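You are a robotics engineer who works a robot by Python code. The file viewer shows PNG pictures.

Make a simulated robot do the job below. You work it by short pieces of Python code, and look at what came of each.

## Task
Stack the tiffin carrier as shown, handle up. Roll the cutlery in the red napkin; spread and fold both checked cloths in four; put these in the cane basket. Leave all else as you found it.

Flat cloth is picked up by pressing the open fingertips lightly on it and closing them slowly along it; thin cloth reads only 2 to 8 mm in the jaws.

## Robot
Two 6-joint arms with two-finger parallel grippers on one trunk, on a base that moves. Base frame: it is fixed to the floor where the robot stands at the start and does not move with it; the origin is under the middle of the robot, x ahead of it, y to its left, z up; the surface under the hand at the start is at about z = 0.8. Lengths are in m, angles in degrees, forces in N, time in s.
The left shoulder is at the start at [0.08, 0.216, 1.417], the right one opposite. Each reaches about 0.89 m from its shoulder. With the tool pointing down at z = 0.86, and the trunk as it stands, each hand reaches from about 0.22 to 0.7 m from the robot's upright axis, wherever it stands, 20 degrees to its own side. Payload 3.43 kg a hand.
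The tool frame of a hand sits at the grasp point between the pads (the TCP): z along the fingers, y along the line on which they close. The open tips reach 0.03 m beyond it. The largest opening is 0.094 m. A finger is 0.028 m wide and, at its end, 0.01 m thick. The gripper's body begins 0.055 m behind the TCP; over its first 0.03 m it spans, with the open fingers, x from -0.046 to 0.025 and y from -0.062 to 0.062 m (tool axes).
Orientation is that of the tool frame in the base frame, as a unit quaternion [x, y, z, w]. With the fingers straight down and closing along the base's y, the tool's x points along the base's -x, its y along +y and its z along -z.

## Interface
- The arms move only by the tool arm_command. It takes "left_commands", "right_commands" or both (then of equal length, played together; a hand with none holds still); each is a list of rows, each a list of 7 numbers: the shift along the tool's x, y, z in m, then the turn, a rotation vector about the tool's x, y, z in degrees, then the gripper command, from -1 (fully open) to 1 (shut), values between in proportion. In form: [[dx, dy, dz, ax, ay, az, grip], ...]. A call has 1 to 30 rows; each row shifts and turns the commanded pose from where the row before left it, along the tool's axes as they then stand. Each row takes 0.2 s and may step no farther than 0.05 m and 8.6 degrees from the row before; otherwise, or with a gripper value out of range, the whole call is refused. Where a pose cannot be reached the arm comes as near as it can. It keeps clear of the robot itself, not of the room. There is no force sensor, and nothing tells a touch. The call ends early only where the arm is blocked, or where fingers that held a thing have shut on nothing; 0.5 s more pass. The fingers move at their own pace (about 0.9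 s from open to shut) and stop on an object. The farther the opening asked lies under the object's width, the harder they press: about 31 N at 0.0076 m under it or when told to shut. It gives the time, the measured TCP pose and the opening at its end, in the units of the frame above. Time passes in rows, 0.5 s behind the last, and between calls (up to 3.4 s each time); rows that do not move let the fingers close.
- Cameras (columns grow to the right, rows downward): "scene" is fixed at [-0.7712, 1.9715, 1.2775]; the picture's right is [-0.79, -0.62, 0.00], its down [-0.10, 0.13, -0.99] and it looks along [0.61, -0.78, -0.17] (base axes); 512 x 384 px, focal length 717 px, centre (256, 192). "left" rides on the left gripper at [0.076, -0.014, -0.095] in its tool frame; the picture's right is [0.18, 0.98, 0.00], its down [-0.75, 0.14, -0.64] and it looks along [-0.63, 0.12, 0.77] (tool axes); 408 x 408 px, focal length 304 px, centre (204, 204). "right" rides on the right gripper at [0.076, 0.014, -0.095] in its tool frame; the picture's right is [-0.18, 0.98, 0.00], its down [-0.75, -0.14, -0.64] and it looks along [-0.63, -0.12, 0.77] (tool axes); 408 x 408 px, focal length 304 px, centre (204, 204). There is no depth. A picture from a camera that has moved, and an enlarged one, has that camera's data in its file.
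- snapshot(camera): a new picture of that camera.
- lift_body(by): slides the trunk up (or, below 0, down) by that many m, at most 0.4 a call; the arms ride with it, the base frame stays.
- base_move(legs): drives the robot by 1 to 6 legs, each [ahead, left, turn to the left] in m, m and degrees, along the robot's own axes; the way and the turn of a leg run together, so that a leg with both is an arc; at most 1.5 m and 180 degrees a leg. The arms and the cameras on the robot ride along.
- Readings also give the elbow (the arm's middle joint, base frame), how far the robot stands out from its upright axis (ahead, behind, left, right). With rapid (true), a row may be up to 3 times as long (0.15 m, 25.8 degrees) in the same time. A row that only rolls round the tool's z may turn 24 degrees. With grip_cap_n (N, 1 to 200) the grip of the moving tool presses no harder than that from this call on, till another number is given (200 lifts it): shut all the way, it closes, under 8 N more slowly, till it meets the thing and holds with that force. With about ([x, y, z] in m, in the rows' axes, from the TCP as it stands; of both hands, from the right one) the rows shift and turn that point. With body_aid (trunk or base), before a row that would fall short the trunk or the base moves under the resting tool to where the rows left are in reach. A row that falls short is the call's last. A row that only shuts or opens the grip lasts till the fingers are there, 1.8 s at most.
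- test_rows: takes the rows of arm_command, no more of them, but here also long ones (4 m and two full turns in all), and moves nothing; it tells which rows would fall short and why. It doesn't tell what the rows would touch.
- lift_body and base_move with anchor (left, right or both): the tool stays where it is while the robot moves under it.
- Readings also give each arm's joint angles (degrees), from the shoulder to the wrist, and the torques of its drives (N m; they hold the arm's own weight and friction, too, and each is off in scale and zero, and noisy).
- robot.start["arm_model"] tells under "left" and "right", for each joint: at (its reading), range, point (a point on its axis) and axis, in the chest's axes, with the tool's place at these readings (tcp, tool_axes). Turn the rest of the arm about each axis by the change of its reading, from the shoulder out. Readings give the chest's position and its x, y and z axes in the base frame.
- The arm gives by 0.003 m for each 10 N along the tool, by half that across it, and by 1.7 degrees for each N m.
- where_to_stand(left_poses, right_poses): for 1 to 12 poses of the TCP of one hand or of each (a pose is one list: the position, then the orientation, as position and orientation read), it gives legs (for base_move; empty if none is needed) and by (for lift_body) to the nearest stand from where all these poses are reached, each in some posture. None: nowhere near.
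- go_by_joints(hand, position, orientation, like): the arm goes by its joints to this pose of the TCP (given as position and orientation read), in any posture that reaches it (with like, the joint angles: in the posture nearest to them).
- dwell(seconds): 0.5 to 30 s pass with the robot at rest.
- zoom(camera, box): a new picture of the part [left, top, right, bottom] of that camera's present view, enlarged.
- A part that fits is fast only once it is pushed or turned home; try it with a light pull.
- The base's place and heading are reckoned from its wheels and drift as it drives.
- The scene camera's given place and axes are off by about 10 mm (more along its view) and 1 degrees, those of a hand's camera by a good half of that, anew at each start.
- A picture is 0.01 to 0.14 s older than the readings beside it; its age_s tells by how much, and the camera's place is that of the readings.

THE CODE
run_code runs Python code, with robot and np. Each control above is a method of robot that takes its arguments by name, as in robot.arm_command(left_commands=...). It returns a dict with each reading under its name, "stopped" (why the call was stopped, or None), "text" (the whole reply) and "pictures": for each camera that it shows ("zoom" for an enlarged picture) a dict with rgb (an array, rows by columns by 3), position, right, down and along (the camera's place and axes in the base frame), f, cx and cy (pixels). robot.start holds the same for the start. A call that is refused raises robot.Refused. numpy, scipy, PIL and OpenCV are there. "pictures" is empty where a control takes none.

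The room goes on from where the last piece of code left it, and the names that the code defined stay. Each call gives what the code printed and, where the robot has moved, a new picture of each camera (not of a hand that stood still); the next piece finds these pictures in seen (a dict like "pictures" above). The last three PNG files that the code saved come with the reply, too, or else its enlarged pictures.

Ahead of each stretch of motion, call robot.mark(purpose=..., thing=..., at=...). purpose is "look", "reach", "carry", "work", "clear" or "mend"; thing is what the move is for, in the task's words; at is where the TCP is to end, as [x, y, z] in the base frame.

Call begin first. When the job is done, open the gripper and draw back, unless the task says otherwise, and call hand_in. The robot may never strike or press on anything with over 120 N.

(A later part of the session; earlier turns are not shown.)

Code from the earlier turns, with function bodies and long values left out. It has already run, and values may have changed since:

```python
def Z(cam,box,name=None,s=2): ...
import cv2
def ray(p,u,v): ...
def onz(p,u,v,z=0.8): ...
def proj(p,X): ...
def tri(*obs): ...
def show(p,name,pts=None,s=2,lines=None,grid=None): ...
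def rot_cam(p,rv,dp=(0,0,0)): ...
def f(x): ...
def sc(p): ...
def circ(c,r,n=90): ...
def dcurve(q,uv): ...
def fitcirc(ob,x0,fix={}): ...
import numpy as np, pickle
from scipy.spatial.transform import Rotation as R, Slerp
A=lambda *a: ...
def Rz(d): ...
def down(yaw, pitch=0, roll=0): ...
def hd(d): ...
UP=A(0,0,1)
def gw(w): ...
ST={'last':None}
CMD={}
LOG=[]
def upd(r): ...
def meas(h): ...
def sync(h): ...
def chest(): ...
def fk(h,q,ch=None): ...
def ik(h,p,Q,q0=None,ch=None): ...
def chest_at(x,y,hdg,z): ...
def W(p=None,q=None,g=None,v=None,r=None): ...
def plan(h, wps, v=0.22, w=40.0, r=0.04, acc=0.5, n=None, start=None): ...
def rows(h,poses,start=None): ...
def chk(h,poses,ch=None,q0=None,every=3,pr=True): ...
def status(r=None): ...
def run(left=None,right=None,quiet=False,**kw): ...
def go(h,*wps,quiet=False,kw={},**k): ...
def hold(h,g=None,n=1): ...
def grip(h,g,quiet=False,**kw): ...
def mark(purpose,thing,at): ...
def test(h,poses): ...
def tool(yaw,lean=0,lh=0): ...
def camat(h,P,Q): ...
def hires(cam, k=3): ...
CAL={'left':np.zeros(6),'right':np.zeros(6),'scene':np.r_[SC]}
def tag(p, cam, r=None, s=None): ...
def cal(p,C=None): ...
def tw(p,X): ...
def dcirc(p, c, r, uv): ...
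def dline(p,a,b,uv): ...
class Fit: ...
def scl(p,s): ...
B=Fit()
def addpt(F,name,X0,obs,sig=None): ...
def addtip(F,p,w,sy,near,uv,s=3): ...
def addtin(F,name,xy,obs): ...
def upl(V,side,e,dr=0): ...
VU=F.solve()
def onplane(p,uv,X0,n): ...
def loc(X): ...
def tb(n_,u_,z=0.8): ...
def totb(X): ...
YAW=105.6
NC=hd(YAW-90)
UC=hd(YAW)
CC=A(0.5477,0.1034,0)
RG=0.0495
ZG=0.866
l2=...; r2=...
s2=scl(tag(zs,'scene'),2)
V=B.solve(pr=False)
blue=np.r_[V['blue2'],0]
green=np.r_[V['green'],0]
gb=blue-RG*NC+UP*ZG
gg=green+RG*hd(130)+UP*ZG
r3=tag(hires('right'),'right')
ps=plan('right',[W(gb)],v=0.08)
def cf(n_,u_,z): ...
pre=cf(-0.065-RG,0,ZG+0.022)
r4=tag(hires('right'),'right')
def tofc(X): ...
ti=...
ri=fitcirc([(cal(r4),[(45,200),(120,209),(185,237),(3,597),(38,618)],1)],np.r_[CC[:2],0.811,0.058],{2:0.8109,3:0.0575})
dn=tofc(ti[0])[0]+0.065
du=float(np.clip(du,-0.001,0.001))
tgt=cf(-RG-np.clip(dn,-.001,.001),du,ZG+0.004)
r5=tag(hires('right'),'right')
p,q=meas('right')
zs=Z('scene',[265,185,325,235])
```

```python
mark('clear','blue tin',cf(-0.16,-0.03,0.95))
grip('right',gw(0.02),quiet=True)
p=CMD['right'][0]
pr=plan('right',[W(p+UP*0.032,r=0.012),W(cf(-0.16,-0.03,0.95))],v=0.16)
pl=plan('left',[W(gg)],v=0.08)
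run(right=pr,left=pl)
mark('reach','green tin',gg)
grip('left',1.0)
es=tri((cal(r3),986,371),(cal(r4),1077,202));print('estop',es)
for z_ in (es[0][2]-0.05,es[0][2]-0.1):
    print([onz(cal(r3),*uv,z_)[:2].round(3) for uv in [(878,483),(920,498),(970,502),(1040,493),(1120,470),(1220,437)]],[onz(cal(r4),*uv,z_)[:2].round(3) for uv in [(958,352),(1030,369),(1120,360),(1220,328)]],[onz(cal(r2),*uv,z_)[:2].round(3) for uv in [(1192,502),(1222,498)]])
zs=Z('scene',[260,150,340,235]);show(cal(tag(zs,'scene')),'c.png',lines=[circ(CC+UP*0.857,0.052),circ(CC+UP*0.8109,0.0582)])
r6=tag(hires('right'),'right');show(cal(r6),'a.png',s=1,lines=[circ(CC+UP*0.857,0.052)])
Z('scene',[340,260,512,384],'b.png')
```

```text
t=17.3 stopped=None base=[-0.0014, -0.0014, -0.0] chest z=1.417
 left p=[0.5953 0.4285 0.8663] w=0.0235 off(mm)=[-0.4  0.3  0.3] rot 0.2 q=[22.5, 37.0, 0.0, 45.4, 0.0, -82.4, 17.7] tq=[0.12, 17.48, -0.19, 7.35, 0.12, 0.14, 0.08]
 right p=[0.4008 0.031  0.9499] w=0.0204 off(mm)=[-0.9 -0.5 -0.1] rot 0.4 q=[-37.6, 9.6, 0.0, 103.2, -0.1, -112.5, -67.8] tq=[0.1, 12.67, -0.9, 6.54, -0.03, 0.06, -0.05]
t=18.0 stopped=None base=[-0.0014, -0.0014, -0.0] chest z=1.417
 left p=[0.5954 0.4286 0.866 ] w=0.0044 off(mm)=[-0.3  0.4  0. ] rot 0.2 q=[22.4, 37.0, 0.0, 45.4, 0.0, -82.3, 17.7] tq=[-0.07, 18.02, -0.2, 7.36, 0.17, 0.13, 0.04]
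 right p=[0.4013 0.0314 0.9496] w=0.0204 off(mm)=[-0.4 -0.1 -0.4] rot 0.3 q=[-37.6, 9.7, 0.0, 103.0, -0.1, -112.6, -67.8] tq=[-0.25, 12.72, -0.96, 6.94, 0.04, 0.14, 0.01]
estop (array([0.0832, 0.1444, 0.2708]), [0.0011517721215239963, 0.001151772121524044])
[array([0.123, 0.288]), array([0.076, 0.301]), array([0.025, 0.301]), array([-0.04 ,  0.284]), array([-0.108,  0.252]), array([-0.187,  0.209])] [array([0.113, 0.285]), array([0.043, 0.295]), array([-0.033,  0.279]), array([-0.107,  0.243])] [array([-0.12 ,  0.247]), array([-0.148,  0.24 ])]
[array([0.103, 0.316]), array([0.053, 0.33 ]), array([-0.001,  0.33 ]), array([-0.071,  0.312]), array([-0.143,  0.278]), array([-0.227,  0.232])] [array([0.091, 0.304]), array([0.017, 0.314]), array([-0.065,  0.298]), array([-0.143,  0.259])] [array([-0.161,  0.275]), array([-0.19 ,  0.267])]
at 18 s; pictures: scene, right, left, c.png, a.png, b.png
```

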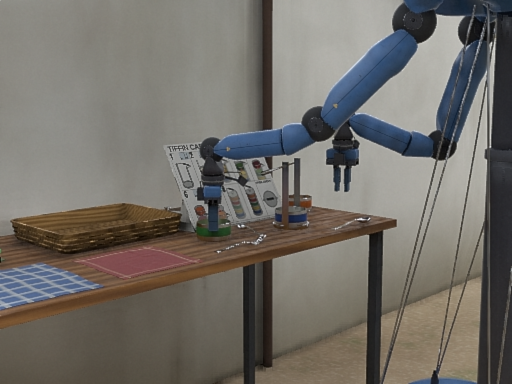

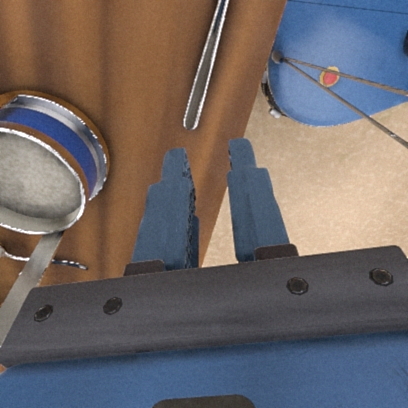

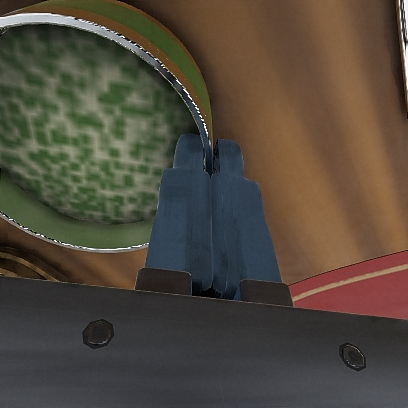

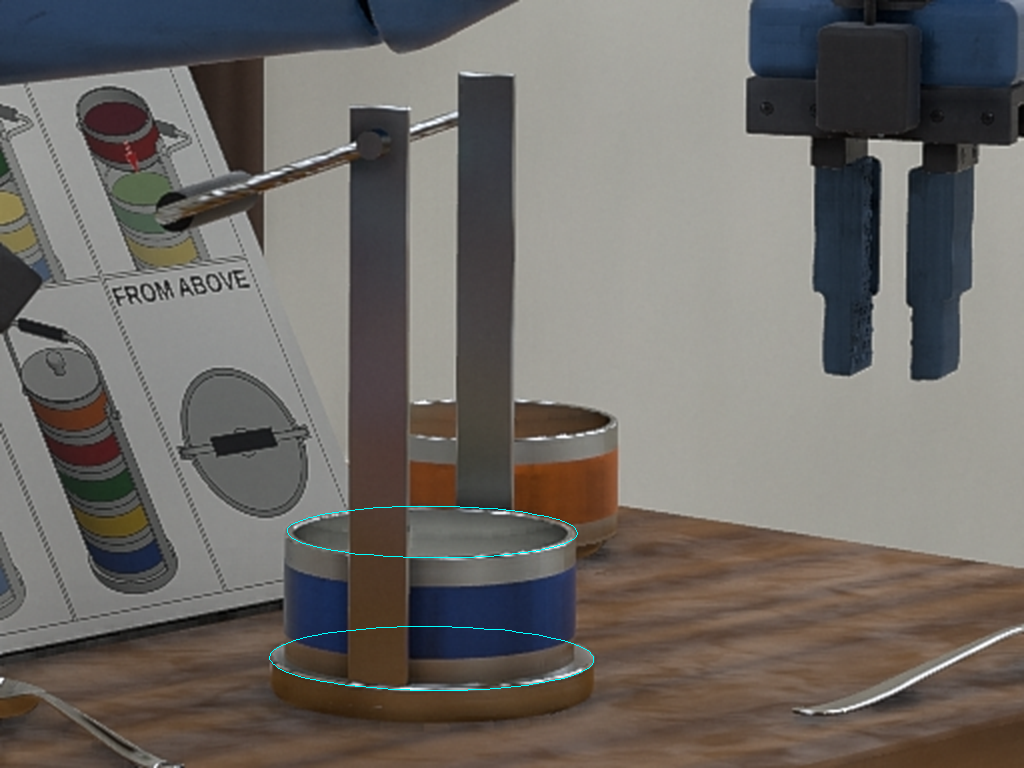

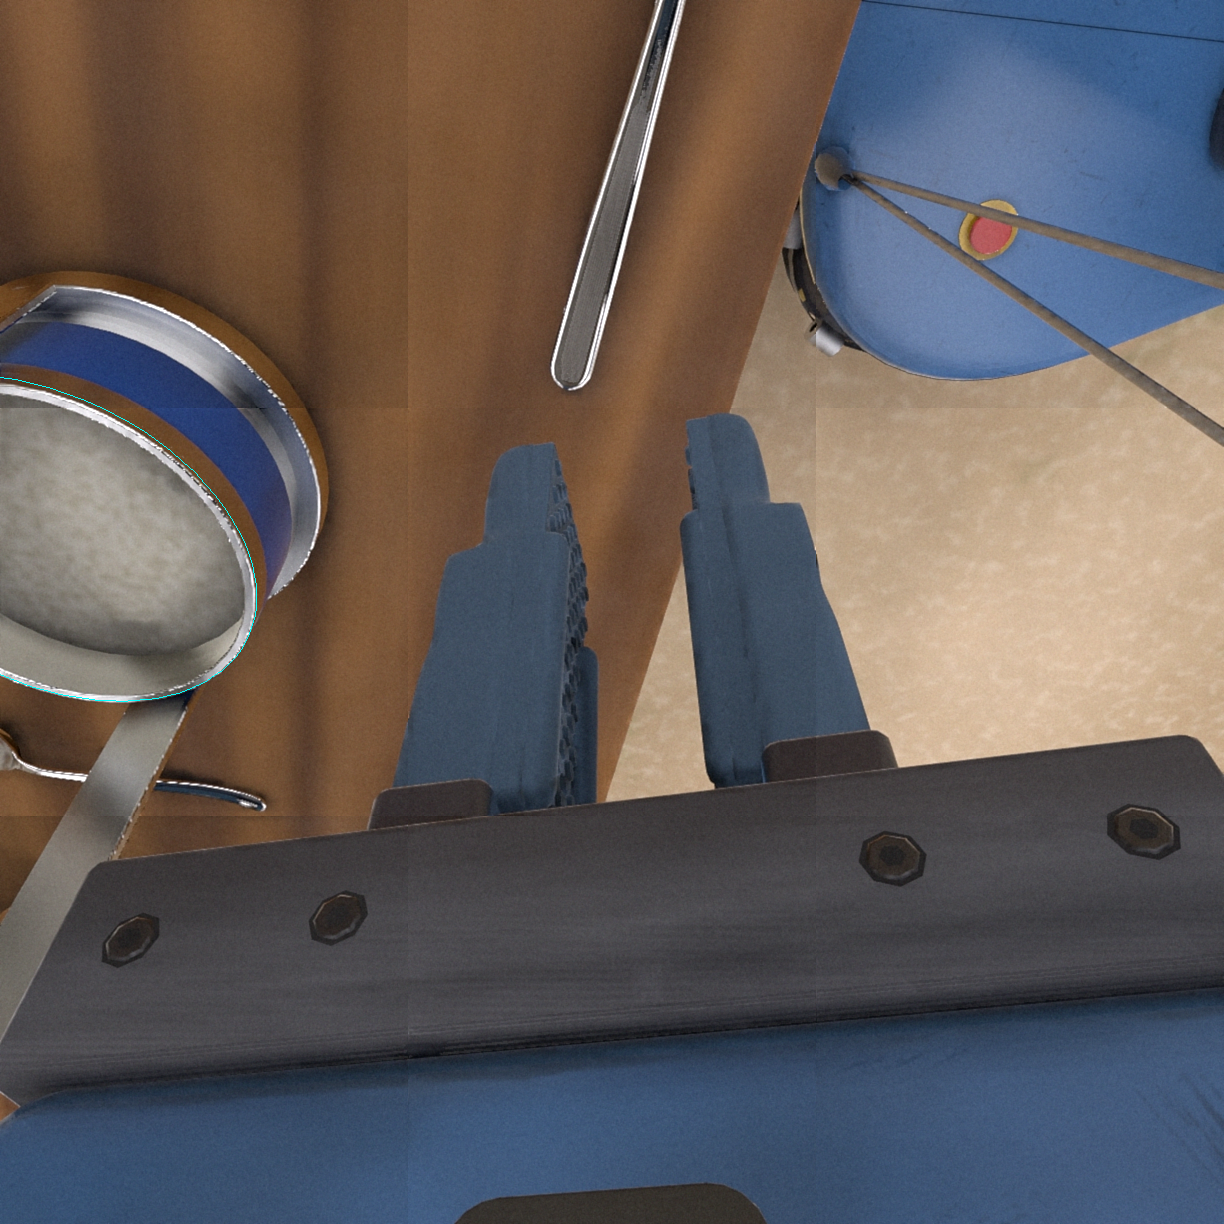

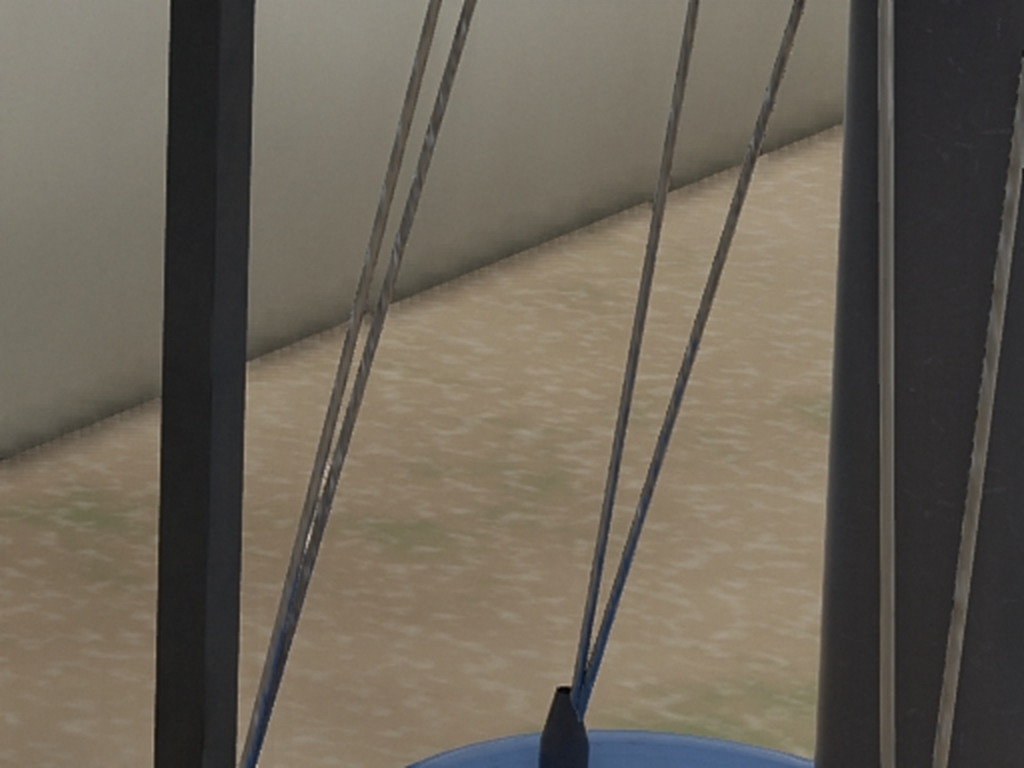

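```python
print([onz(cal(r6),*uv,0.2)[:2].round(3) for uv in [(803,180),(805,260),(830,325),(880,365),(960,380),(1080,358),(1220,308)]],[onz(cal(r6),*uv,0.08)[:2].round(3) for uv in [(783,240),(812,345),(835,355)]])
zp=scl(tag(Z('scene',[235,320,320,384],'b.png'),'scene'),2)
def se2(x,y,h): c,s=np.cos(np.radians(h)),np.sin(np.radians(h));return A([[c,-s,x],[s,c,y],[0,0,1]])
from scipy.linalg import expm,logm
def twist(a,l,t,f=1): t=np.radians(t);return expm(f*A([[0,-t,a],[t,0,l],[0,0,0]]))
def leg_between(T0,T1): M=np.real(logm(np.linalg.inv(T0)@T1));return [float(M[0,2]),float(M[1,2]),float(np.degrees(M[1,0]))]
from scipy.spatial import ConvexHull
pp=np.vstack([circ((0.085,s_*0.135,0),0.17,24)[:,:2] for s_ in (-1,1)]+[circ((-0.17,0,0),0.165,24)[:,:2]]);FOOT=pp[ConvexHull(pp).vertices]
def dpoly(P,x):
    return abs(dcurve(np.vstack([P,P[:1]]),x))*(-1 if cv2.pointPolygonTest(P.astype(np.float32),(float(x[0]),float(x[1])),False)>0 else 1)
OBST={'leg1':(tb(0.05,0.05)[:2],0.03),'leg2':(tb(0.67,0.05)[:2],0.03),'pipe':(tb(0.72,-0.1)[:2],0.025)}
def simlegs(T,legs,pts={}):
    for lg in legs:
        mn={k:9 for k in OBST};wall=9
        for f_ in np.linspace(0,1,21):
            Tt=T@twist(*lg,f_);P=(Tt[:2,:2]@FOOT.T).T+Tt[:2,2]
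            for k,(c,r_) in OBST.items(): mn[k]=min(mn[k],dpoly(P,c)-r_)
            wall=min(wall,0.74-max(totb(np.r_[x,0])[0] for x in P))
        T=T@twist(*lg);print(np.round(lg,3),{k:round(float(v),3) for k,v in mn.items()},'wall %.3f'%wall,'end',T[:2,2].round(3),np.degrees(np.arctan2(T[1,0],T[0,0])).round(1))
    return T
E=tb(0.34,-0.21);TE=se2(E[0],E[1],98);TE1=TE@se2(-0.12,0,0)
T1=se2(-0.02,-0.38,0)
legs=[leg_between(se2(-0.0014,-0.0014,0),T1),leg_between(T1,TE1),leg_between(TE1,TE)]
simlegs(se2(-0.0014,-0.0014,0),legs)
ch=chest_at(E[0],E[1],98,1.417)
yel=np.r_[V['yellow'],0];red=np.r_[V['red'],0];ora=np.r_[V['orange'],0]
for nm,h,P in [('yel','right',yel-RG*NC+UP*ZG),('red','right',red-RG*NC+UP*ZG),('ora','right',ora-RG*NC+UP*ZG),('c2','right',cf(-RG,0,0.917)),('pre2','right',cf(-RG-.08,-0.02,0.935)),('c3','left',cf(-RG,0,0.977)),('pre3','left',cf(-RG-.08,0,0.977)),('c4','right',cf(-RG,0,1.022)),('c5','right',cf(-RG,0,1.067)),('c5l','left',cf(-RG,0,1.067)),('lid','right',A(0.98,0.23,0.85))]:
    q,e=ik(h,P,down(YAW),[0,20,0,80,0,-100,0],ch);print(nm,q.round(0),round(e,1),totb(fk(h,q,ch)[2][3]).round(2))
```

```text
[array([0.228, 0.137]), array([0.211, 0.204]), array([0.173, 0.262]), array([0.114, 0.297]), array([0.03 , 0.305]), array([-0.08 ,  0.271]), array([-0.192,  0.211])] [array([0.209, 0.222]), array([0.153, 0.33 ]), array([0.125, 0.339])]
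[-0.019 -0.379  0.   ] {'leg1': 0.1, 'leg2': 0.718, 'pipe': 0.763} wall 0.795 end [-0.02 -0.38] 0.0
[ 0.331 -0.727 98.   ] {'leg1': 0.126, 'leg2': 0.123, 'pipe': 0.07} wall 0.091 end [ 0.656 -0.581] 98.0
[ 0.12 -0.    0.  ] {'leg1': 0.054, 'leg2': 0.064, 'pipe': 0.066} wall 0.091 end [ 0.639 -0.462] 98.0
yel [ 16. -29.   0. 124.  -0. -95. -23.] 0.0 [ 0.53 -0.22  1.08]
red [ 22.   4.   0.  94.  -0. -99. -29.] 0.0 [ 0.54 -0.01  1.06]
ora [-37. -13.   0. 112.  -0. -99.  29.] 0.0 [ 0.56 -0.11  1.06]
c2 [-30.  35.   0.  57.  -0. -93.  22.] 0.0 [0.36 0.09 1.14]
pre2 [-38.  39.   0.  54.  -0. -93.  30.] 0.0 [0.32 0.08 1.16]
c3 [ -18.   27.    0.   82.    0. -109.   25.] 0.0 [0.12 0.01 1.11]
pre3 [  -9.   23.    0.   90.    0. -112.   17.] 0.0 [ 0.09 -0.02  1.1 ]
c4 [ -30.   37.    0.   73.   -0. -110.   22.] 0.0 [0.35 0.1  1.15]
c5 [ -30.   39.    0.   78.   -0. -115.   22.] 7.3 [0.35 0.11 1.16]
c5l [ -18.   28.    0.   94.    0. -115.   25.] 28.5 [0.12 0.02 1.12]
lid [ 21.  53.   0.  12.  -0. -62. -29.] 11.2 [0.56 0.23 1.23]
at 18 s; pictures: b.png
```

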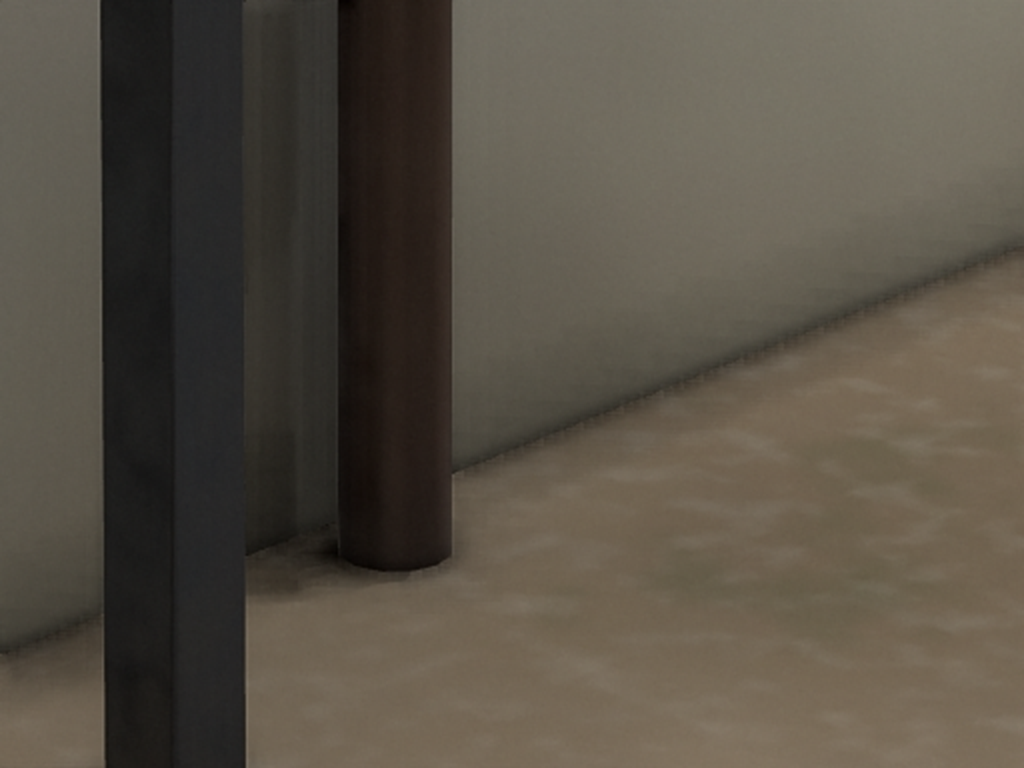

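```python
pipe=onz(cal(zp),395,553,0);print('pipe',totb(pipe),'wall',totb(onz(cal(zp),455,473,0)),totb(onz(cal(zp),1020,247,0)))
OBST['pipe']=(pipe[:2],0.022);simlegs(se2(-0.0014,-0.0014,0),legs)
lib4=r'''
def carry_cmd(c0):
    c1=chest();M=c1[1]@c0[1].T
    for h in CMD: CMD[h]=[c1[0]+M@(CMD[h][0]-c0[0]),R.from_matrix(M)*CMD[h][1],CMD[h][2]]
def drive(legs,**kw):
    c0=chest();r=robot.base_move(legs=[[float(x) for x in l] for l in legs],**kw);upd(r);LOG.append(r)
    if kw.get('anchor'):
        for h in CMD: sync(h)
    else: carry_cmd(c0)
    status();print(r['stands out'],r['stopped']);return r
def lift(by,**kw):
    c0=chest();r=robot.lift_body(by=float(by),**kw);upd(r);LOG.append(r)
    old={h:list(CMD[h]) for h in CMD};carry_cmd(c0)
    for h in CMD:
        if kw.get('anchor') in (h,'both'): sync(h)
    status();return r
def base(): x,y,h=ST['last']['robot x, y, heading'];return se2(x,y,h)
def ok(h,ps):
    # kinematic check of a whole path
    e,q=chk(h,ps,pr=False,every=2)
    if e>0.5: print(h,'OUT OF REACH',e);chk(h,ps,every=2)
    return e<=0.5
'''
open('lib4.py','w').write(lib4);exec(lib4)
pl=plan('left',[W(gg+UP*0.045,r=0.025),W((0.31,0.25,0.94),down(8))],v=0.2)
pr=plan('right',[W((0.27,-0.25,0.94),down(8),g=gw(0.024))],n=len(pl))
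if ok('left',pl) and ok('right',pr) and test('left',pl).startswith('every') and test('right',pr).startswith('every'):
    mark('carry','green tin',(0.31,0.25,0.94))
    run(left=pl,right=pr)
    mark('reach','yellow tin',yel-RG*NC+UP*0.94)
    drive(legs[:2])
else: print(test('left',pl),test('right',pr))
```

```text
pipe [ 0.7719 -0.1635  0.    ] wall [ 0.8093 -0.2355  0.    ] [ 0.8093 -0.5723  0.    ]
[-0.019 -0.379  0.   ] {'leg1': 0.1, 'leg2': 0.718, 'pipe': 0.813} wall 0.795 end [-0.02 -0.38] 0.0
[ 0.331 -0.727 98.   ] {'leg1': 0.126, 'leg2': 0.123, 'pipe': 0.105} wall 0.091 end [ 0.656 -0.581] 98.0
[ 0.12 -0.    0.  ] {'leg1': 0.054, 'leg2': 0.064, 'pipe': 0.105} wall 0.091 end [ 0.639 -0.462] 98.0
t=21.4 stopped=None base=[-0.0014, -0.0014, -0.0] chest z=1.417
 left p=[0.3092 0.2507 0.9403] w=0.0044 off(mm)=[-0.8  0.7  0.3] rot 0.3 q=[8.5, -17.9, 0.0, 129.8, -0.2, -112.1, -0.7] tq=[0.05, 2.68, -0.3, 7.79, 0.21, 0.17, 0.05]
 right p=[ 0.2697 -0.2493  0.9397] w=0.0235 off(mm)=[-0.3  0.7 -0.3] rot 0.2 q=[10.0, -24.8, 0.0, 134.4, -0.1, -109.8, -18.0] tq=[-0.92, 0.9, -0.66, 7.88, -0.18, 0.07, -0.07]
t=28.4 stopped=None base=[0.6564, -0.5678, 96.9] chest z=1.417
 left p=[ 0.3694 -0.2914  0.9401] w=0.0044 off(mm)=[-0.8 -0.6  0.3] rot 0.2 q=[8.7, -17.9, 0.0, 129.9, 0.0, -111.9, -0.8] tq=[0.55, 2.54, -0.09, 7.69, 0.31, 0.15, 0.04]
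 right p=[ 0.8712 -0.2723  0.94  ] w=0.0235 off(mm)=[-0.3 -0.3 -0.3] rot 0.2 q=[10.0, -24.7, 0.0, 134.4, -0.1, -109.9, -18.2] tq=[0.06, 1.19, -1.26, 7.62, -0.14, 0.25, 0.0]
[0.36, 0.39, 0.37, 0.36] None
at 28 s; pictures: scene, right, left
```

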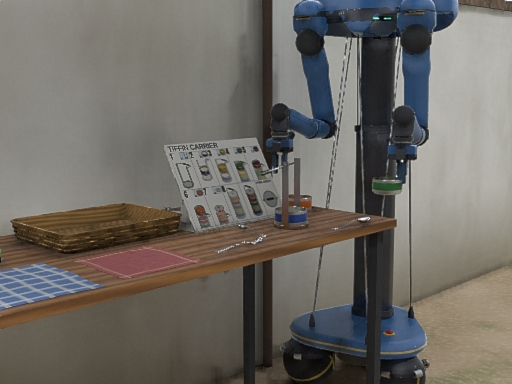

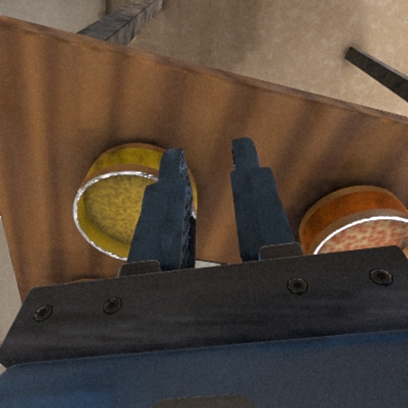

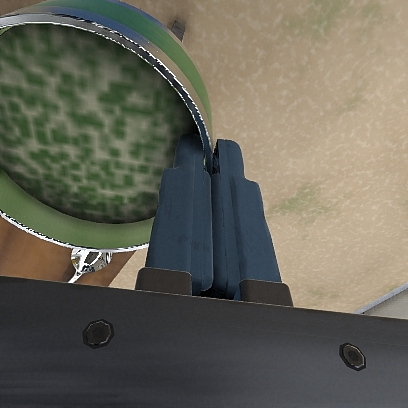

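```python
r7=tag(hires('right'),'right');show(cal(r7),'a.png',s=1,lines=[circ(yel+UP*0.8509,0.052),circ(ora+UP*0.8509,0.052)])
zs=Z('scene',[260,120,440,215]);s7=tag(zs,'scene');p,q=meas('left')
show(cal(s7),'c.png',lines=[circ(p+q.apply([0,-RG,0.015]),0.052)],pts=[meas('right')[0]+UP*-0.03])
```

```text
at 28 s; pictures: a.png, c.png
```

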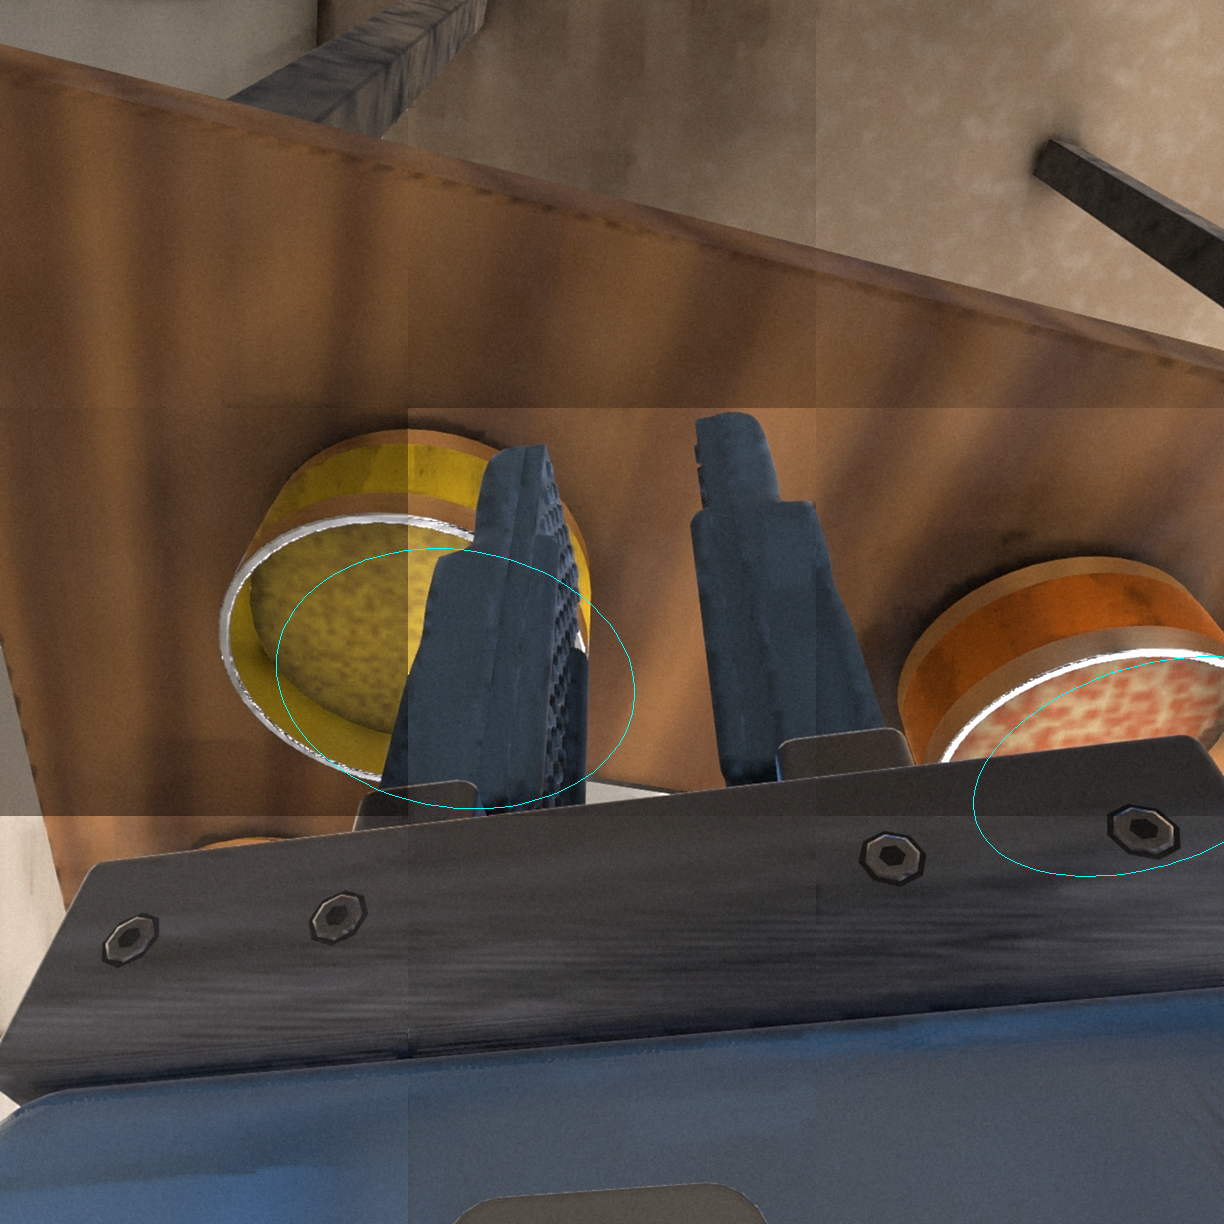

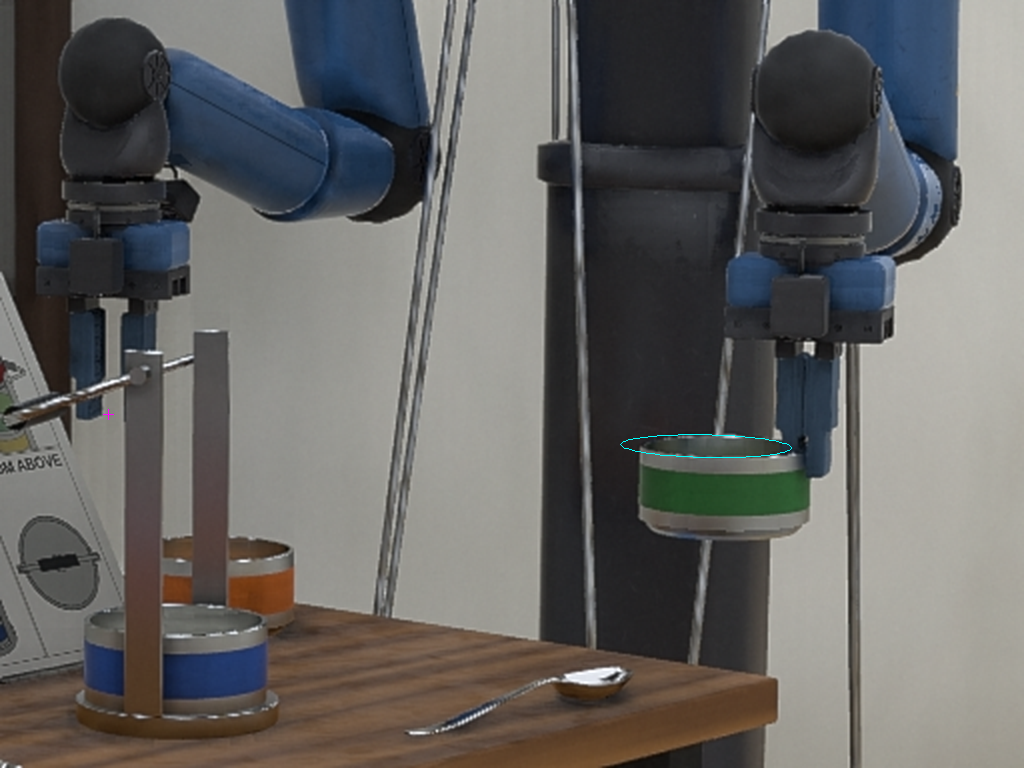

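```python
lib5=r'''
FIX={'T':np.eye(4)}
def T4(d,c):
    # small move: shift d[:2], turn d[2] (rad) about the point c
    M=R.from_rotvec([0,0,d[2]]).as_matrix();T=np.eye(4);T[:3,:3]=M;c=A(c[0],c[1],0);T[:3,3]=c-M@c+A(d[0],d[1],0);return T
def ap(T,X): return A(X)@T[:3,:3].T+T[:3,3]
def mv(p,T):
    p=dict(p);p['position']=ap(T,p['position'])
    for k in ('right','down','along'): p[k]=T[:3,:3]@A(p[k])
    if 'Q' in p: p['Q']=T[:3,:3]@p['Q'];p['P']=ap(T,p['P'])
    return p
def upd(r):
    ST['raw']=r;r=dict(r);T=FIX['T'];M=R.from_matrix(T[:3,:3])
    for h in ('left','right'):
        r[h+'_position']=ap(T,r[h+'_position']).round(4);r[h+'_orientation']=(M*R.from_quat(r[h+'_orientation'])).as_quat()
    r['chest position']=ap(T,r['chest position']);r['chest axes']=M.apply(A(r['chest axes']))
    x,y,h=r['robot x, y, heading'];b=ap(T,[x,y,0]);r['robot x, y, heading']=[round(float(b[0]),4),round(float(b[1]),4),round(float(h+np.degrees(M.as_rotvec()[2])),2)]
    ST['last']=r
def refix(T):
    FIX['T']=T@FIX['T'];upd(ST['raw'])
    for h in CMD: CMD[h]=[ap(T,CMD[h][0]),R.from_matrix(T[:3,:3])*CMD[h][1],CMD[h][2]]
def pic(cam,k=3):
    p=tag(hires(cam,k),cam);return p if cam=='scene' else mv(p,FIX['T'])
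def zpic(cam,box,s=2):
    p=tag(robot.zoom(camera=cam,box=[int(x) for x in box])['pictures']['zoom'],cam)
    if cam!='scene': p=mv(p,FIX['T'])
    if s!=1:
        p=scl(p,s);p['rgb']=cv2.resize(p['rgb'],None,fx=s,fy=s,interpolation=cv2.INTER_LANCZOS4)
    return p
def see(p,name,pts=None,lines=None): show(cal(p),name,pts=pts,lines=lines,s=1)
def mark(purpose,thing,at): robot.mark(purpose=purpose,thing=thing,at=[float(x) for x in ap(np.linalg.inv(FIX['T']),at)])
def drift(circs=[],lines=[],pts=[],robotcircs=[],sig=(0.03,0.03,0.03)):
    # circs: (picture, centre, radius, pixels); lines: (picture,a,b,pixels); pts: (picture,X,pixel)
    c0=chest()[0]+0.4*chest()[1][:,0];F=Fit();F.var('d',np.zeros(3),sig)
    for i,(p,c,r,uv) in enumerate(circs): F.add('c%d'%i,lambda V,p=p,c=c,r=r,uv=uv:dcirc(mv(cal(p),T4(V['d'],c0)),c,r,uv)/3)
    for i,(p,a,b,uv) in enumerate(lines): F.add('l%d'%i,lambda V,p=p,a=a,b=b,uv=uv:dline(mv(cal(p),T4(V['d'],c0)),a,b,uv)/6)
    for i,(p,X,uv) in enumerate(pts): F.add('p%d'%i,lambda V,p=p,X=X,uv=uv:(proj(mv(cal(p),T4(V['d'],c0)),X)-A(uv))/3)
    for i,(p,c,r,uv) in enumerate(robotcircs): F.add('r%d'%i,lambda V,p=p,c=c,r=r,uv=uv:dcirc(cal(p),ap(T4(V['d'],c0),c),r,uv)/3)
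    return T4(F.solve()['d'],c0)
'''
open('lib5.py','w').write(lib5);exec(lib5);upd(ST['last'])
p,q=meas('left')
T=drift(circs=[(r7,yel+UP*.8509,.0518,[(219,625),(250,555),(310,522),(390,513),(460,523),(240,705),(300,757),(370,780)]),(r7,ora+UP*.8509,.0518,[(942,760),(1000,700),(1080,660),(1160,648),(1220,652)])],
  robotcircs=[(scl(s7,2),p+q.apply([0,-RG,0.015]),0.052,[(639,445),(725,458),(725,434)])])
refix(T);print(ST['last']['robot x, y, heading']);r7=mv(r7,T)
print('leg foot',totb(onz(cal(r7),1045,157,0)),'edge',totb(onz(cal(r7),0,50)),totb(onz(cal(r7),1220,356)))
lg=leg_between(base(),TE);print(lg);simlegs(base(),[lg])
mark('reach','yellow tin',yel-RG*NC+UP*0.94)
drive([lg])
r8=pic('right');see(r8,'a.png',lines=[circ(yel+UP*0.8509,0.052),circ(ora+UP*0.8509,0.052),circ(red+UP*0.8509,0.052)])
l8=pic('left');see(l8,'b.png',lines=[circ(CC+UP*0.857,0.052)])
s8=zpic('scene',[260,120,440,215]);p,q=meas('left');see(s8,'c.png',lines=[circ(p+q.apply([0,-RG,0.015]),0.052)])
```

```text
d [-0.0144 -0.0004  0.0328] +- [0.0005 0.001  0.0039]
{'c0': 1.0, 'c1': 1.0, 'r0': 0.5}
[0.6549, -0.5664, 98.78]
leg foot [0.065  0.0462 0.    ] edge [ 0.69   -0.0045  0.8   ] [ 0.3693 -0.0056  0.8   ]
[0.10563985483525848, 0.0002875473251929378, -0.780000000000006]
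[ 0.106  0.    -0.78 ] {'leg1': 0.054, 'leg2': 0.064, 'pipe': 0.108} wall 0.095 end [ 0.639 -0.462] 98.0
t=29.7 stopped=None base=[0.6397, -0.4629, 97.78] chest z=1.417
 left p=[ 0.3475 -0.188   0.9392] w=0.0044 off(mm)=[-0.9 -0.5  0.3] rot 0.1 q=[8.7, -17.9, 0.0, 129.8, 0.0, -112.0, -0.8] tq=[0.08, 1.67, -0.18, 7.91, 0.26, 0.08, 0.03]
 right p=[ 0.8488 -0.1589  0.9388] w=0.0235 off(mm)=[-0.3 -0.3 -0.3] rot 0.2 q=[10.0, -24.7, 0.0, 134.4, -0.2, -109.9, -18.2] tq=[-0.05, 1.66, -0.76, 7.13, 0.02, 0.08, -0.09]
[0.36, 0.41, 0.37, 0.36] None
at 30 s; pictures: scene, right, left, a.png, b.png, c.png
```

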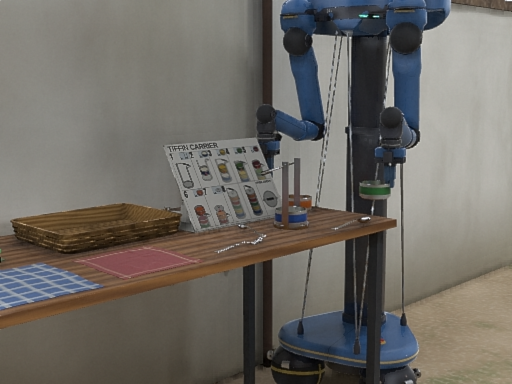

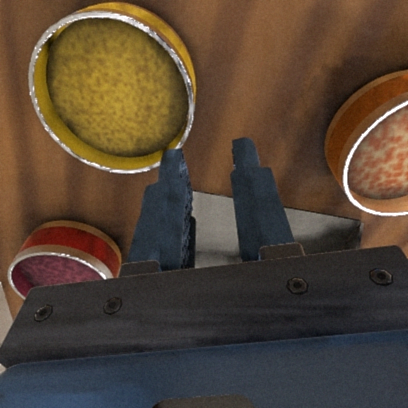

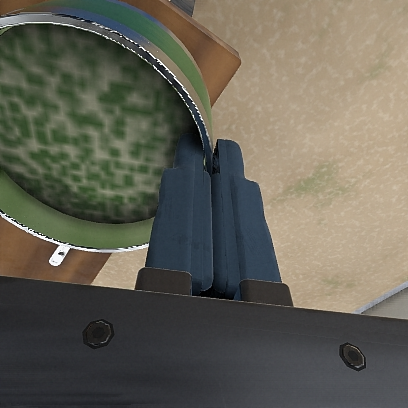

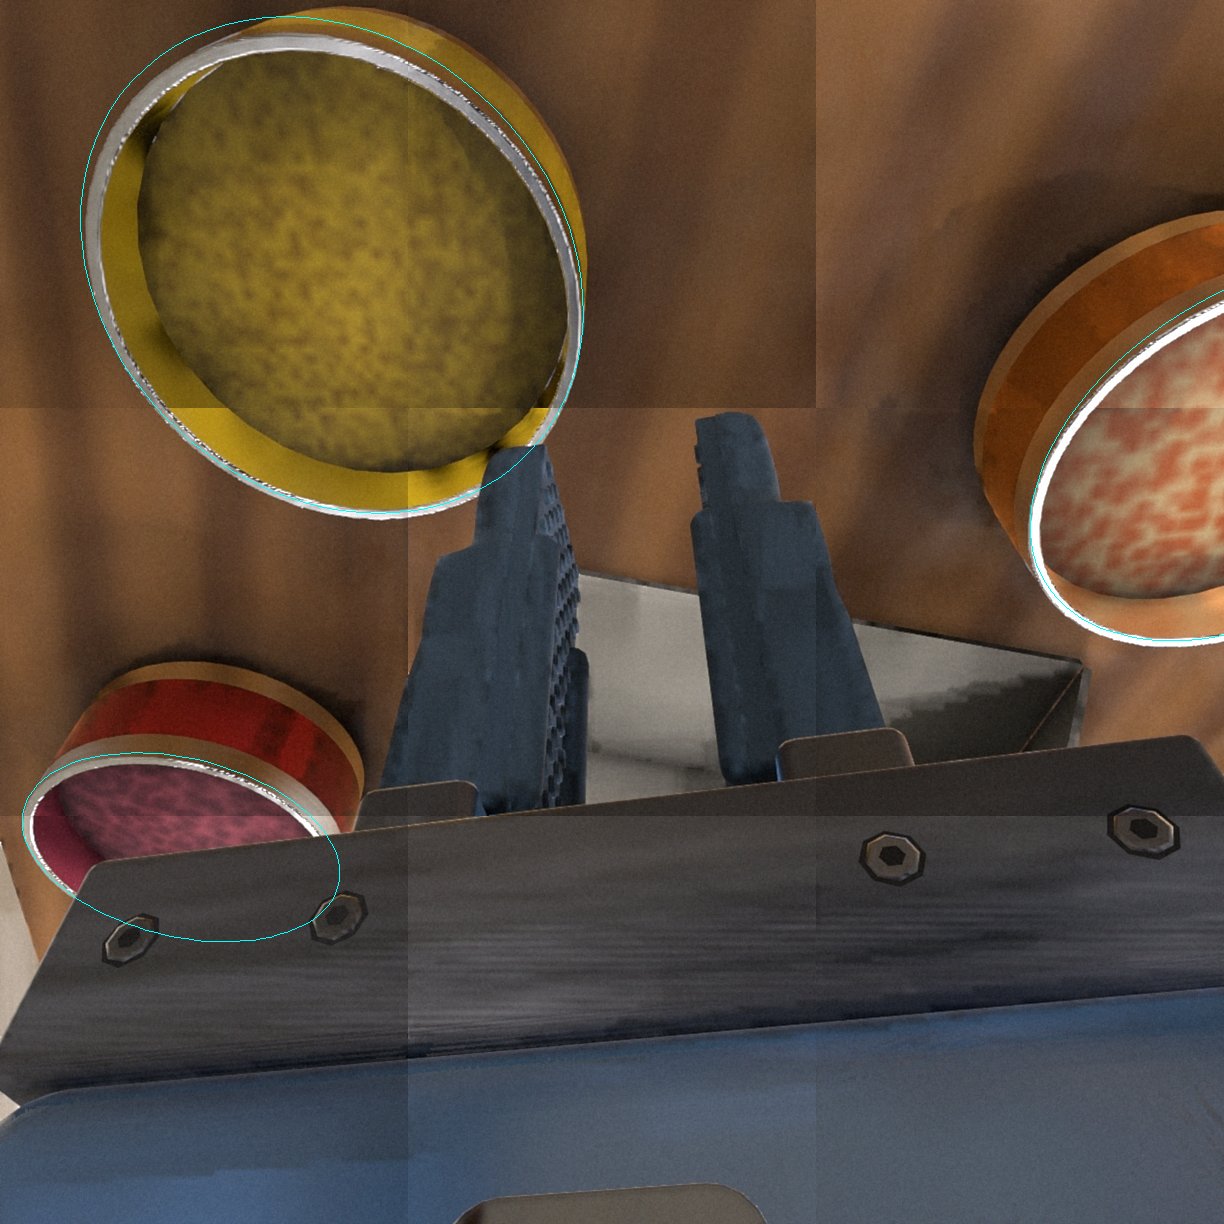

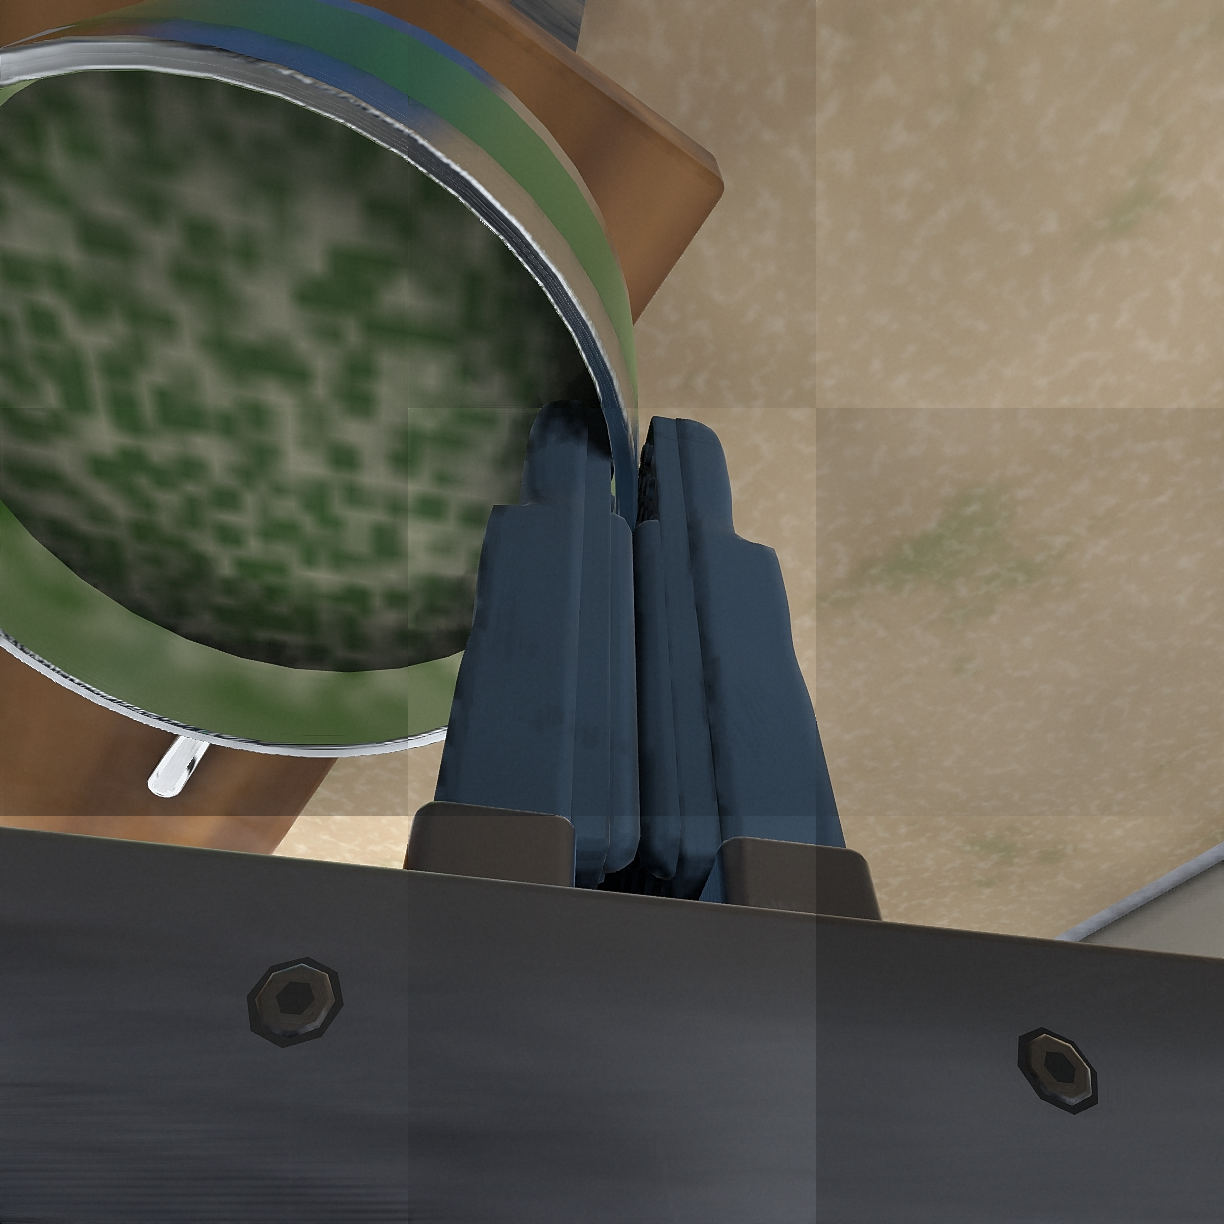

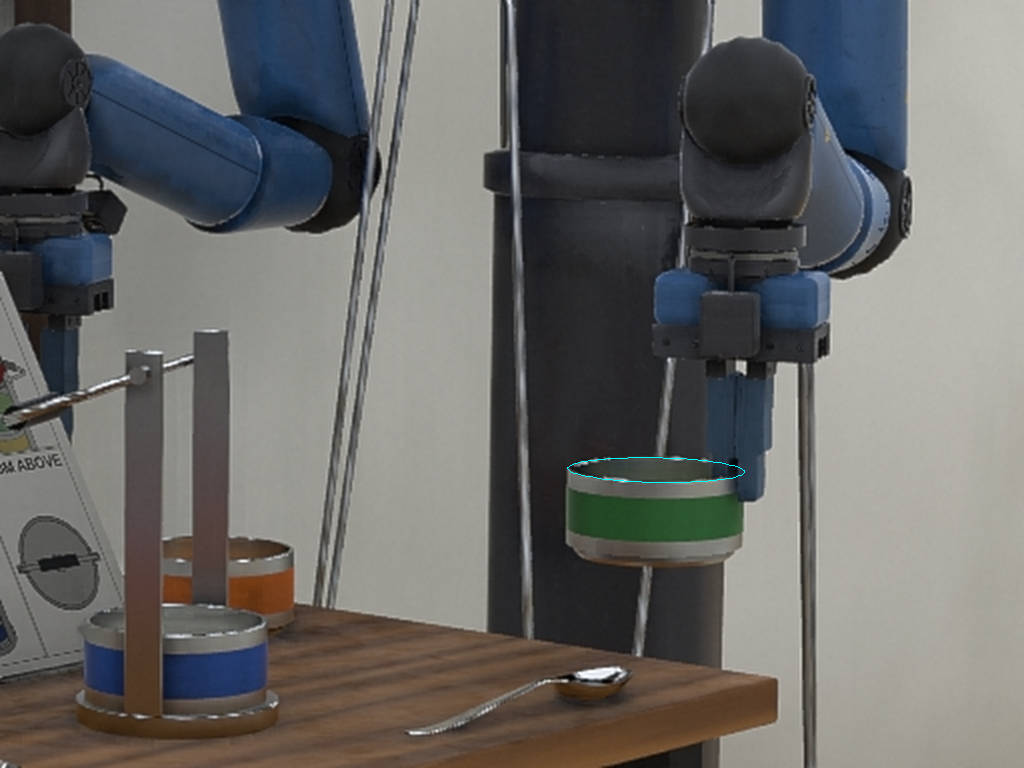

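```python
p,q=meas('left')
T=drift(circs=[(r8,yel+UP*.8509,.0517,[(85,235),(110,125),(180,55),(290,33),(400,53),(500,130),(565,230),(583,320),(560,420),(400,519),(290,503),(190,440),(115,335)]),(r8,ora+UP*.8509,.0517,[(1030,530),(1060,430),(1130,355),(1210,303),(1060,610),(1160,646)]),(r8,red+UP*.8509,.0517,[(24,828),(60,773),(140,755),(240,772),(320,828),(60,885)])],
  robotcircs=[(s8,p+q.apply([0,-RG,0.015]),0.052,[(566,470),(655,483),(655,456)])])
refix(T);r8=mv(r8,T)
yf=fitcirc([(cal(r8),[(85,235),(110,125),(180,55),(290,33),(400,53),(500,130),(565,230),(583,320),(560,420),(400,519),(290,503),(190,440),(115,335)],1)],np.r_[yel[:2],0.851,0.0517],{3:0.0517});print(yf,yel)
gy=np.r_[yf[0][:2],0]-RG*NC+UP*ZG
pr=plan('right',[W(gy+UP*0.035,down(YAW),r=0.02),W(gy,v=0.08)],v=0.15)
pl=plan('left',[W(tb(-0.14,0.10,0.94),down(YAW))],v=0.18)
assert ok('left',pl) and ok('right',pr)
mark('reach','yellow tin',gy)
run(left=pl,right=pr,quiet=True);grip('right',1.0)
off=-RG*NC
pre=cf(-0.07-RG,0,0.917+0.018)
pr=plan('right',[W(gy+UP*0.075,r=0.03),W(tb(0.36,0.10,0.94)+off),W(tb(0.14,0.17,0.938)+off,r=0.08),W(cf(-0.09-RG,-0.02,0.935),r=0.02),W(pre)],v=0.2)
print(test('right',pr))
if ok('right',pr) and test('right',pr).startswith('every'):
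    mark('carry','yellow tin',pre);run(right=pr)
    r9=pic('right');p,q=meas('right')
    CARR=[np.array(upl(VU,s_,e_)) for s_ in(-1,1) for e_ in (-1,1)]
    see(r9,'a.png',lines=[circ(p+q.apply([0,-RG,0.015]),0.0517),circ(CC+UP*0.857,0.0517)]+CARR)
    s9=zpic('scene',[265,155,355,235]);see(s9,'c.png',lines=[circ(p+q.apply([0,-RG,0.015]),0.052),circ(CC+UP*0.857,0.052)])
```

```text
d [ 0.0001 -0.0019  0.0009] +- [0.0003 0.0007 0.0021]
{'c0': 0.9, 'c1': 0.6, 'c2': 0.7, 'r0': 0.6}
(array([ 0.9124, -0.1647,  0.8509,  0.0517]), np.float64(2.48390708074715)) [ 0.9125 -0.1648  0.    ]
t=32.9 stopped=None base=[0.6401, -0.4642, 97.83] chest z=1.417
 left p=[ 0.1989 -0.1006  0.9422] w=0.0044 off(mm)=[-0.4 -3.3  2.2] rot 0.2 q=[26.5, 5.8, 0.0, 106.7, 0.0, -112.4, -18.6] tq=[-0.07, 10.47, -0.08, 7.84, 0.28, 0.1, 0.09]
 right p=[ 0.8647 -0.1801  0.867 ] w=0.0037 off(mm)=[ 0.  -2.1  1. ] rot 0.2 q=[15.3, -28.8, 0.0, 123.7, -0.1, -95.1, -23.0] tq=[-0.73, -0.05, -0.75, 7.28, -0.16, 0.01, 0.11]
every row is in reach
t=37.2 stopped=None base=[0.6401, -0.4642, 97.83] chest z=1.417
 left p=[ 0.199  -0.1005  0.9418] w=0.0044 off(mm)=[-0.3 -3.2  1.8] rot 0.2 q=[26.5, 5.8, 0.0, 106.6, 0.0, -112.4, -18.6] tq=[0.03, 10.01, -0.37, 7.66, 0.25, 0.16, 0.05]
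 right p=[0.4327 0.0688 0.9343] w=0.0034 off(mm)=[ 0.1 -2.5 -0.7] rot 0.3 q=[-36.0, 42.4, 0.0, 47.9, 0.2, -90.4, 28.4] tq=[-0.95, 22.96, -1.01, 7.75, -0.08, 0.03, -0.04]
at 37 s; pictures: scene, right, left, a.png, c.png
```

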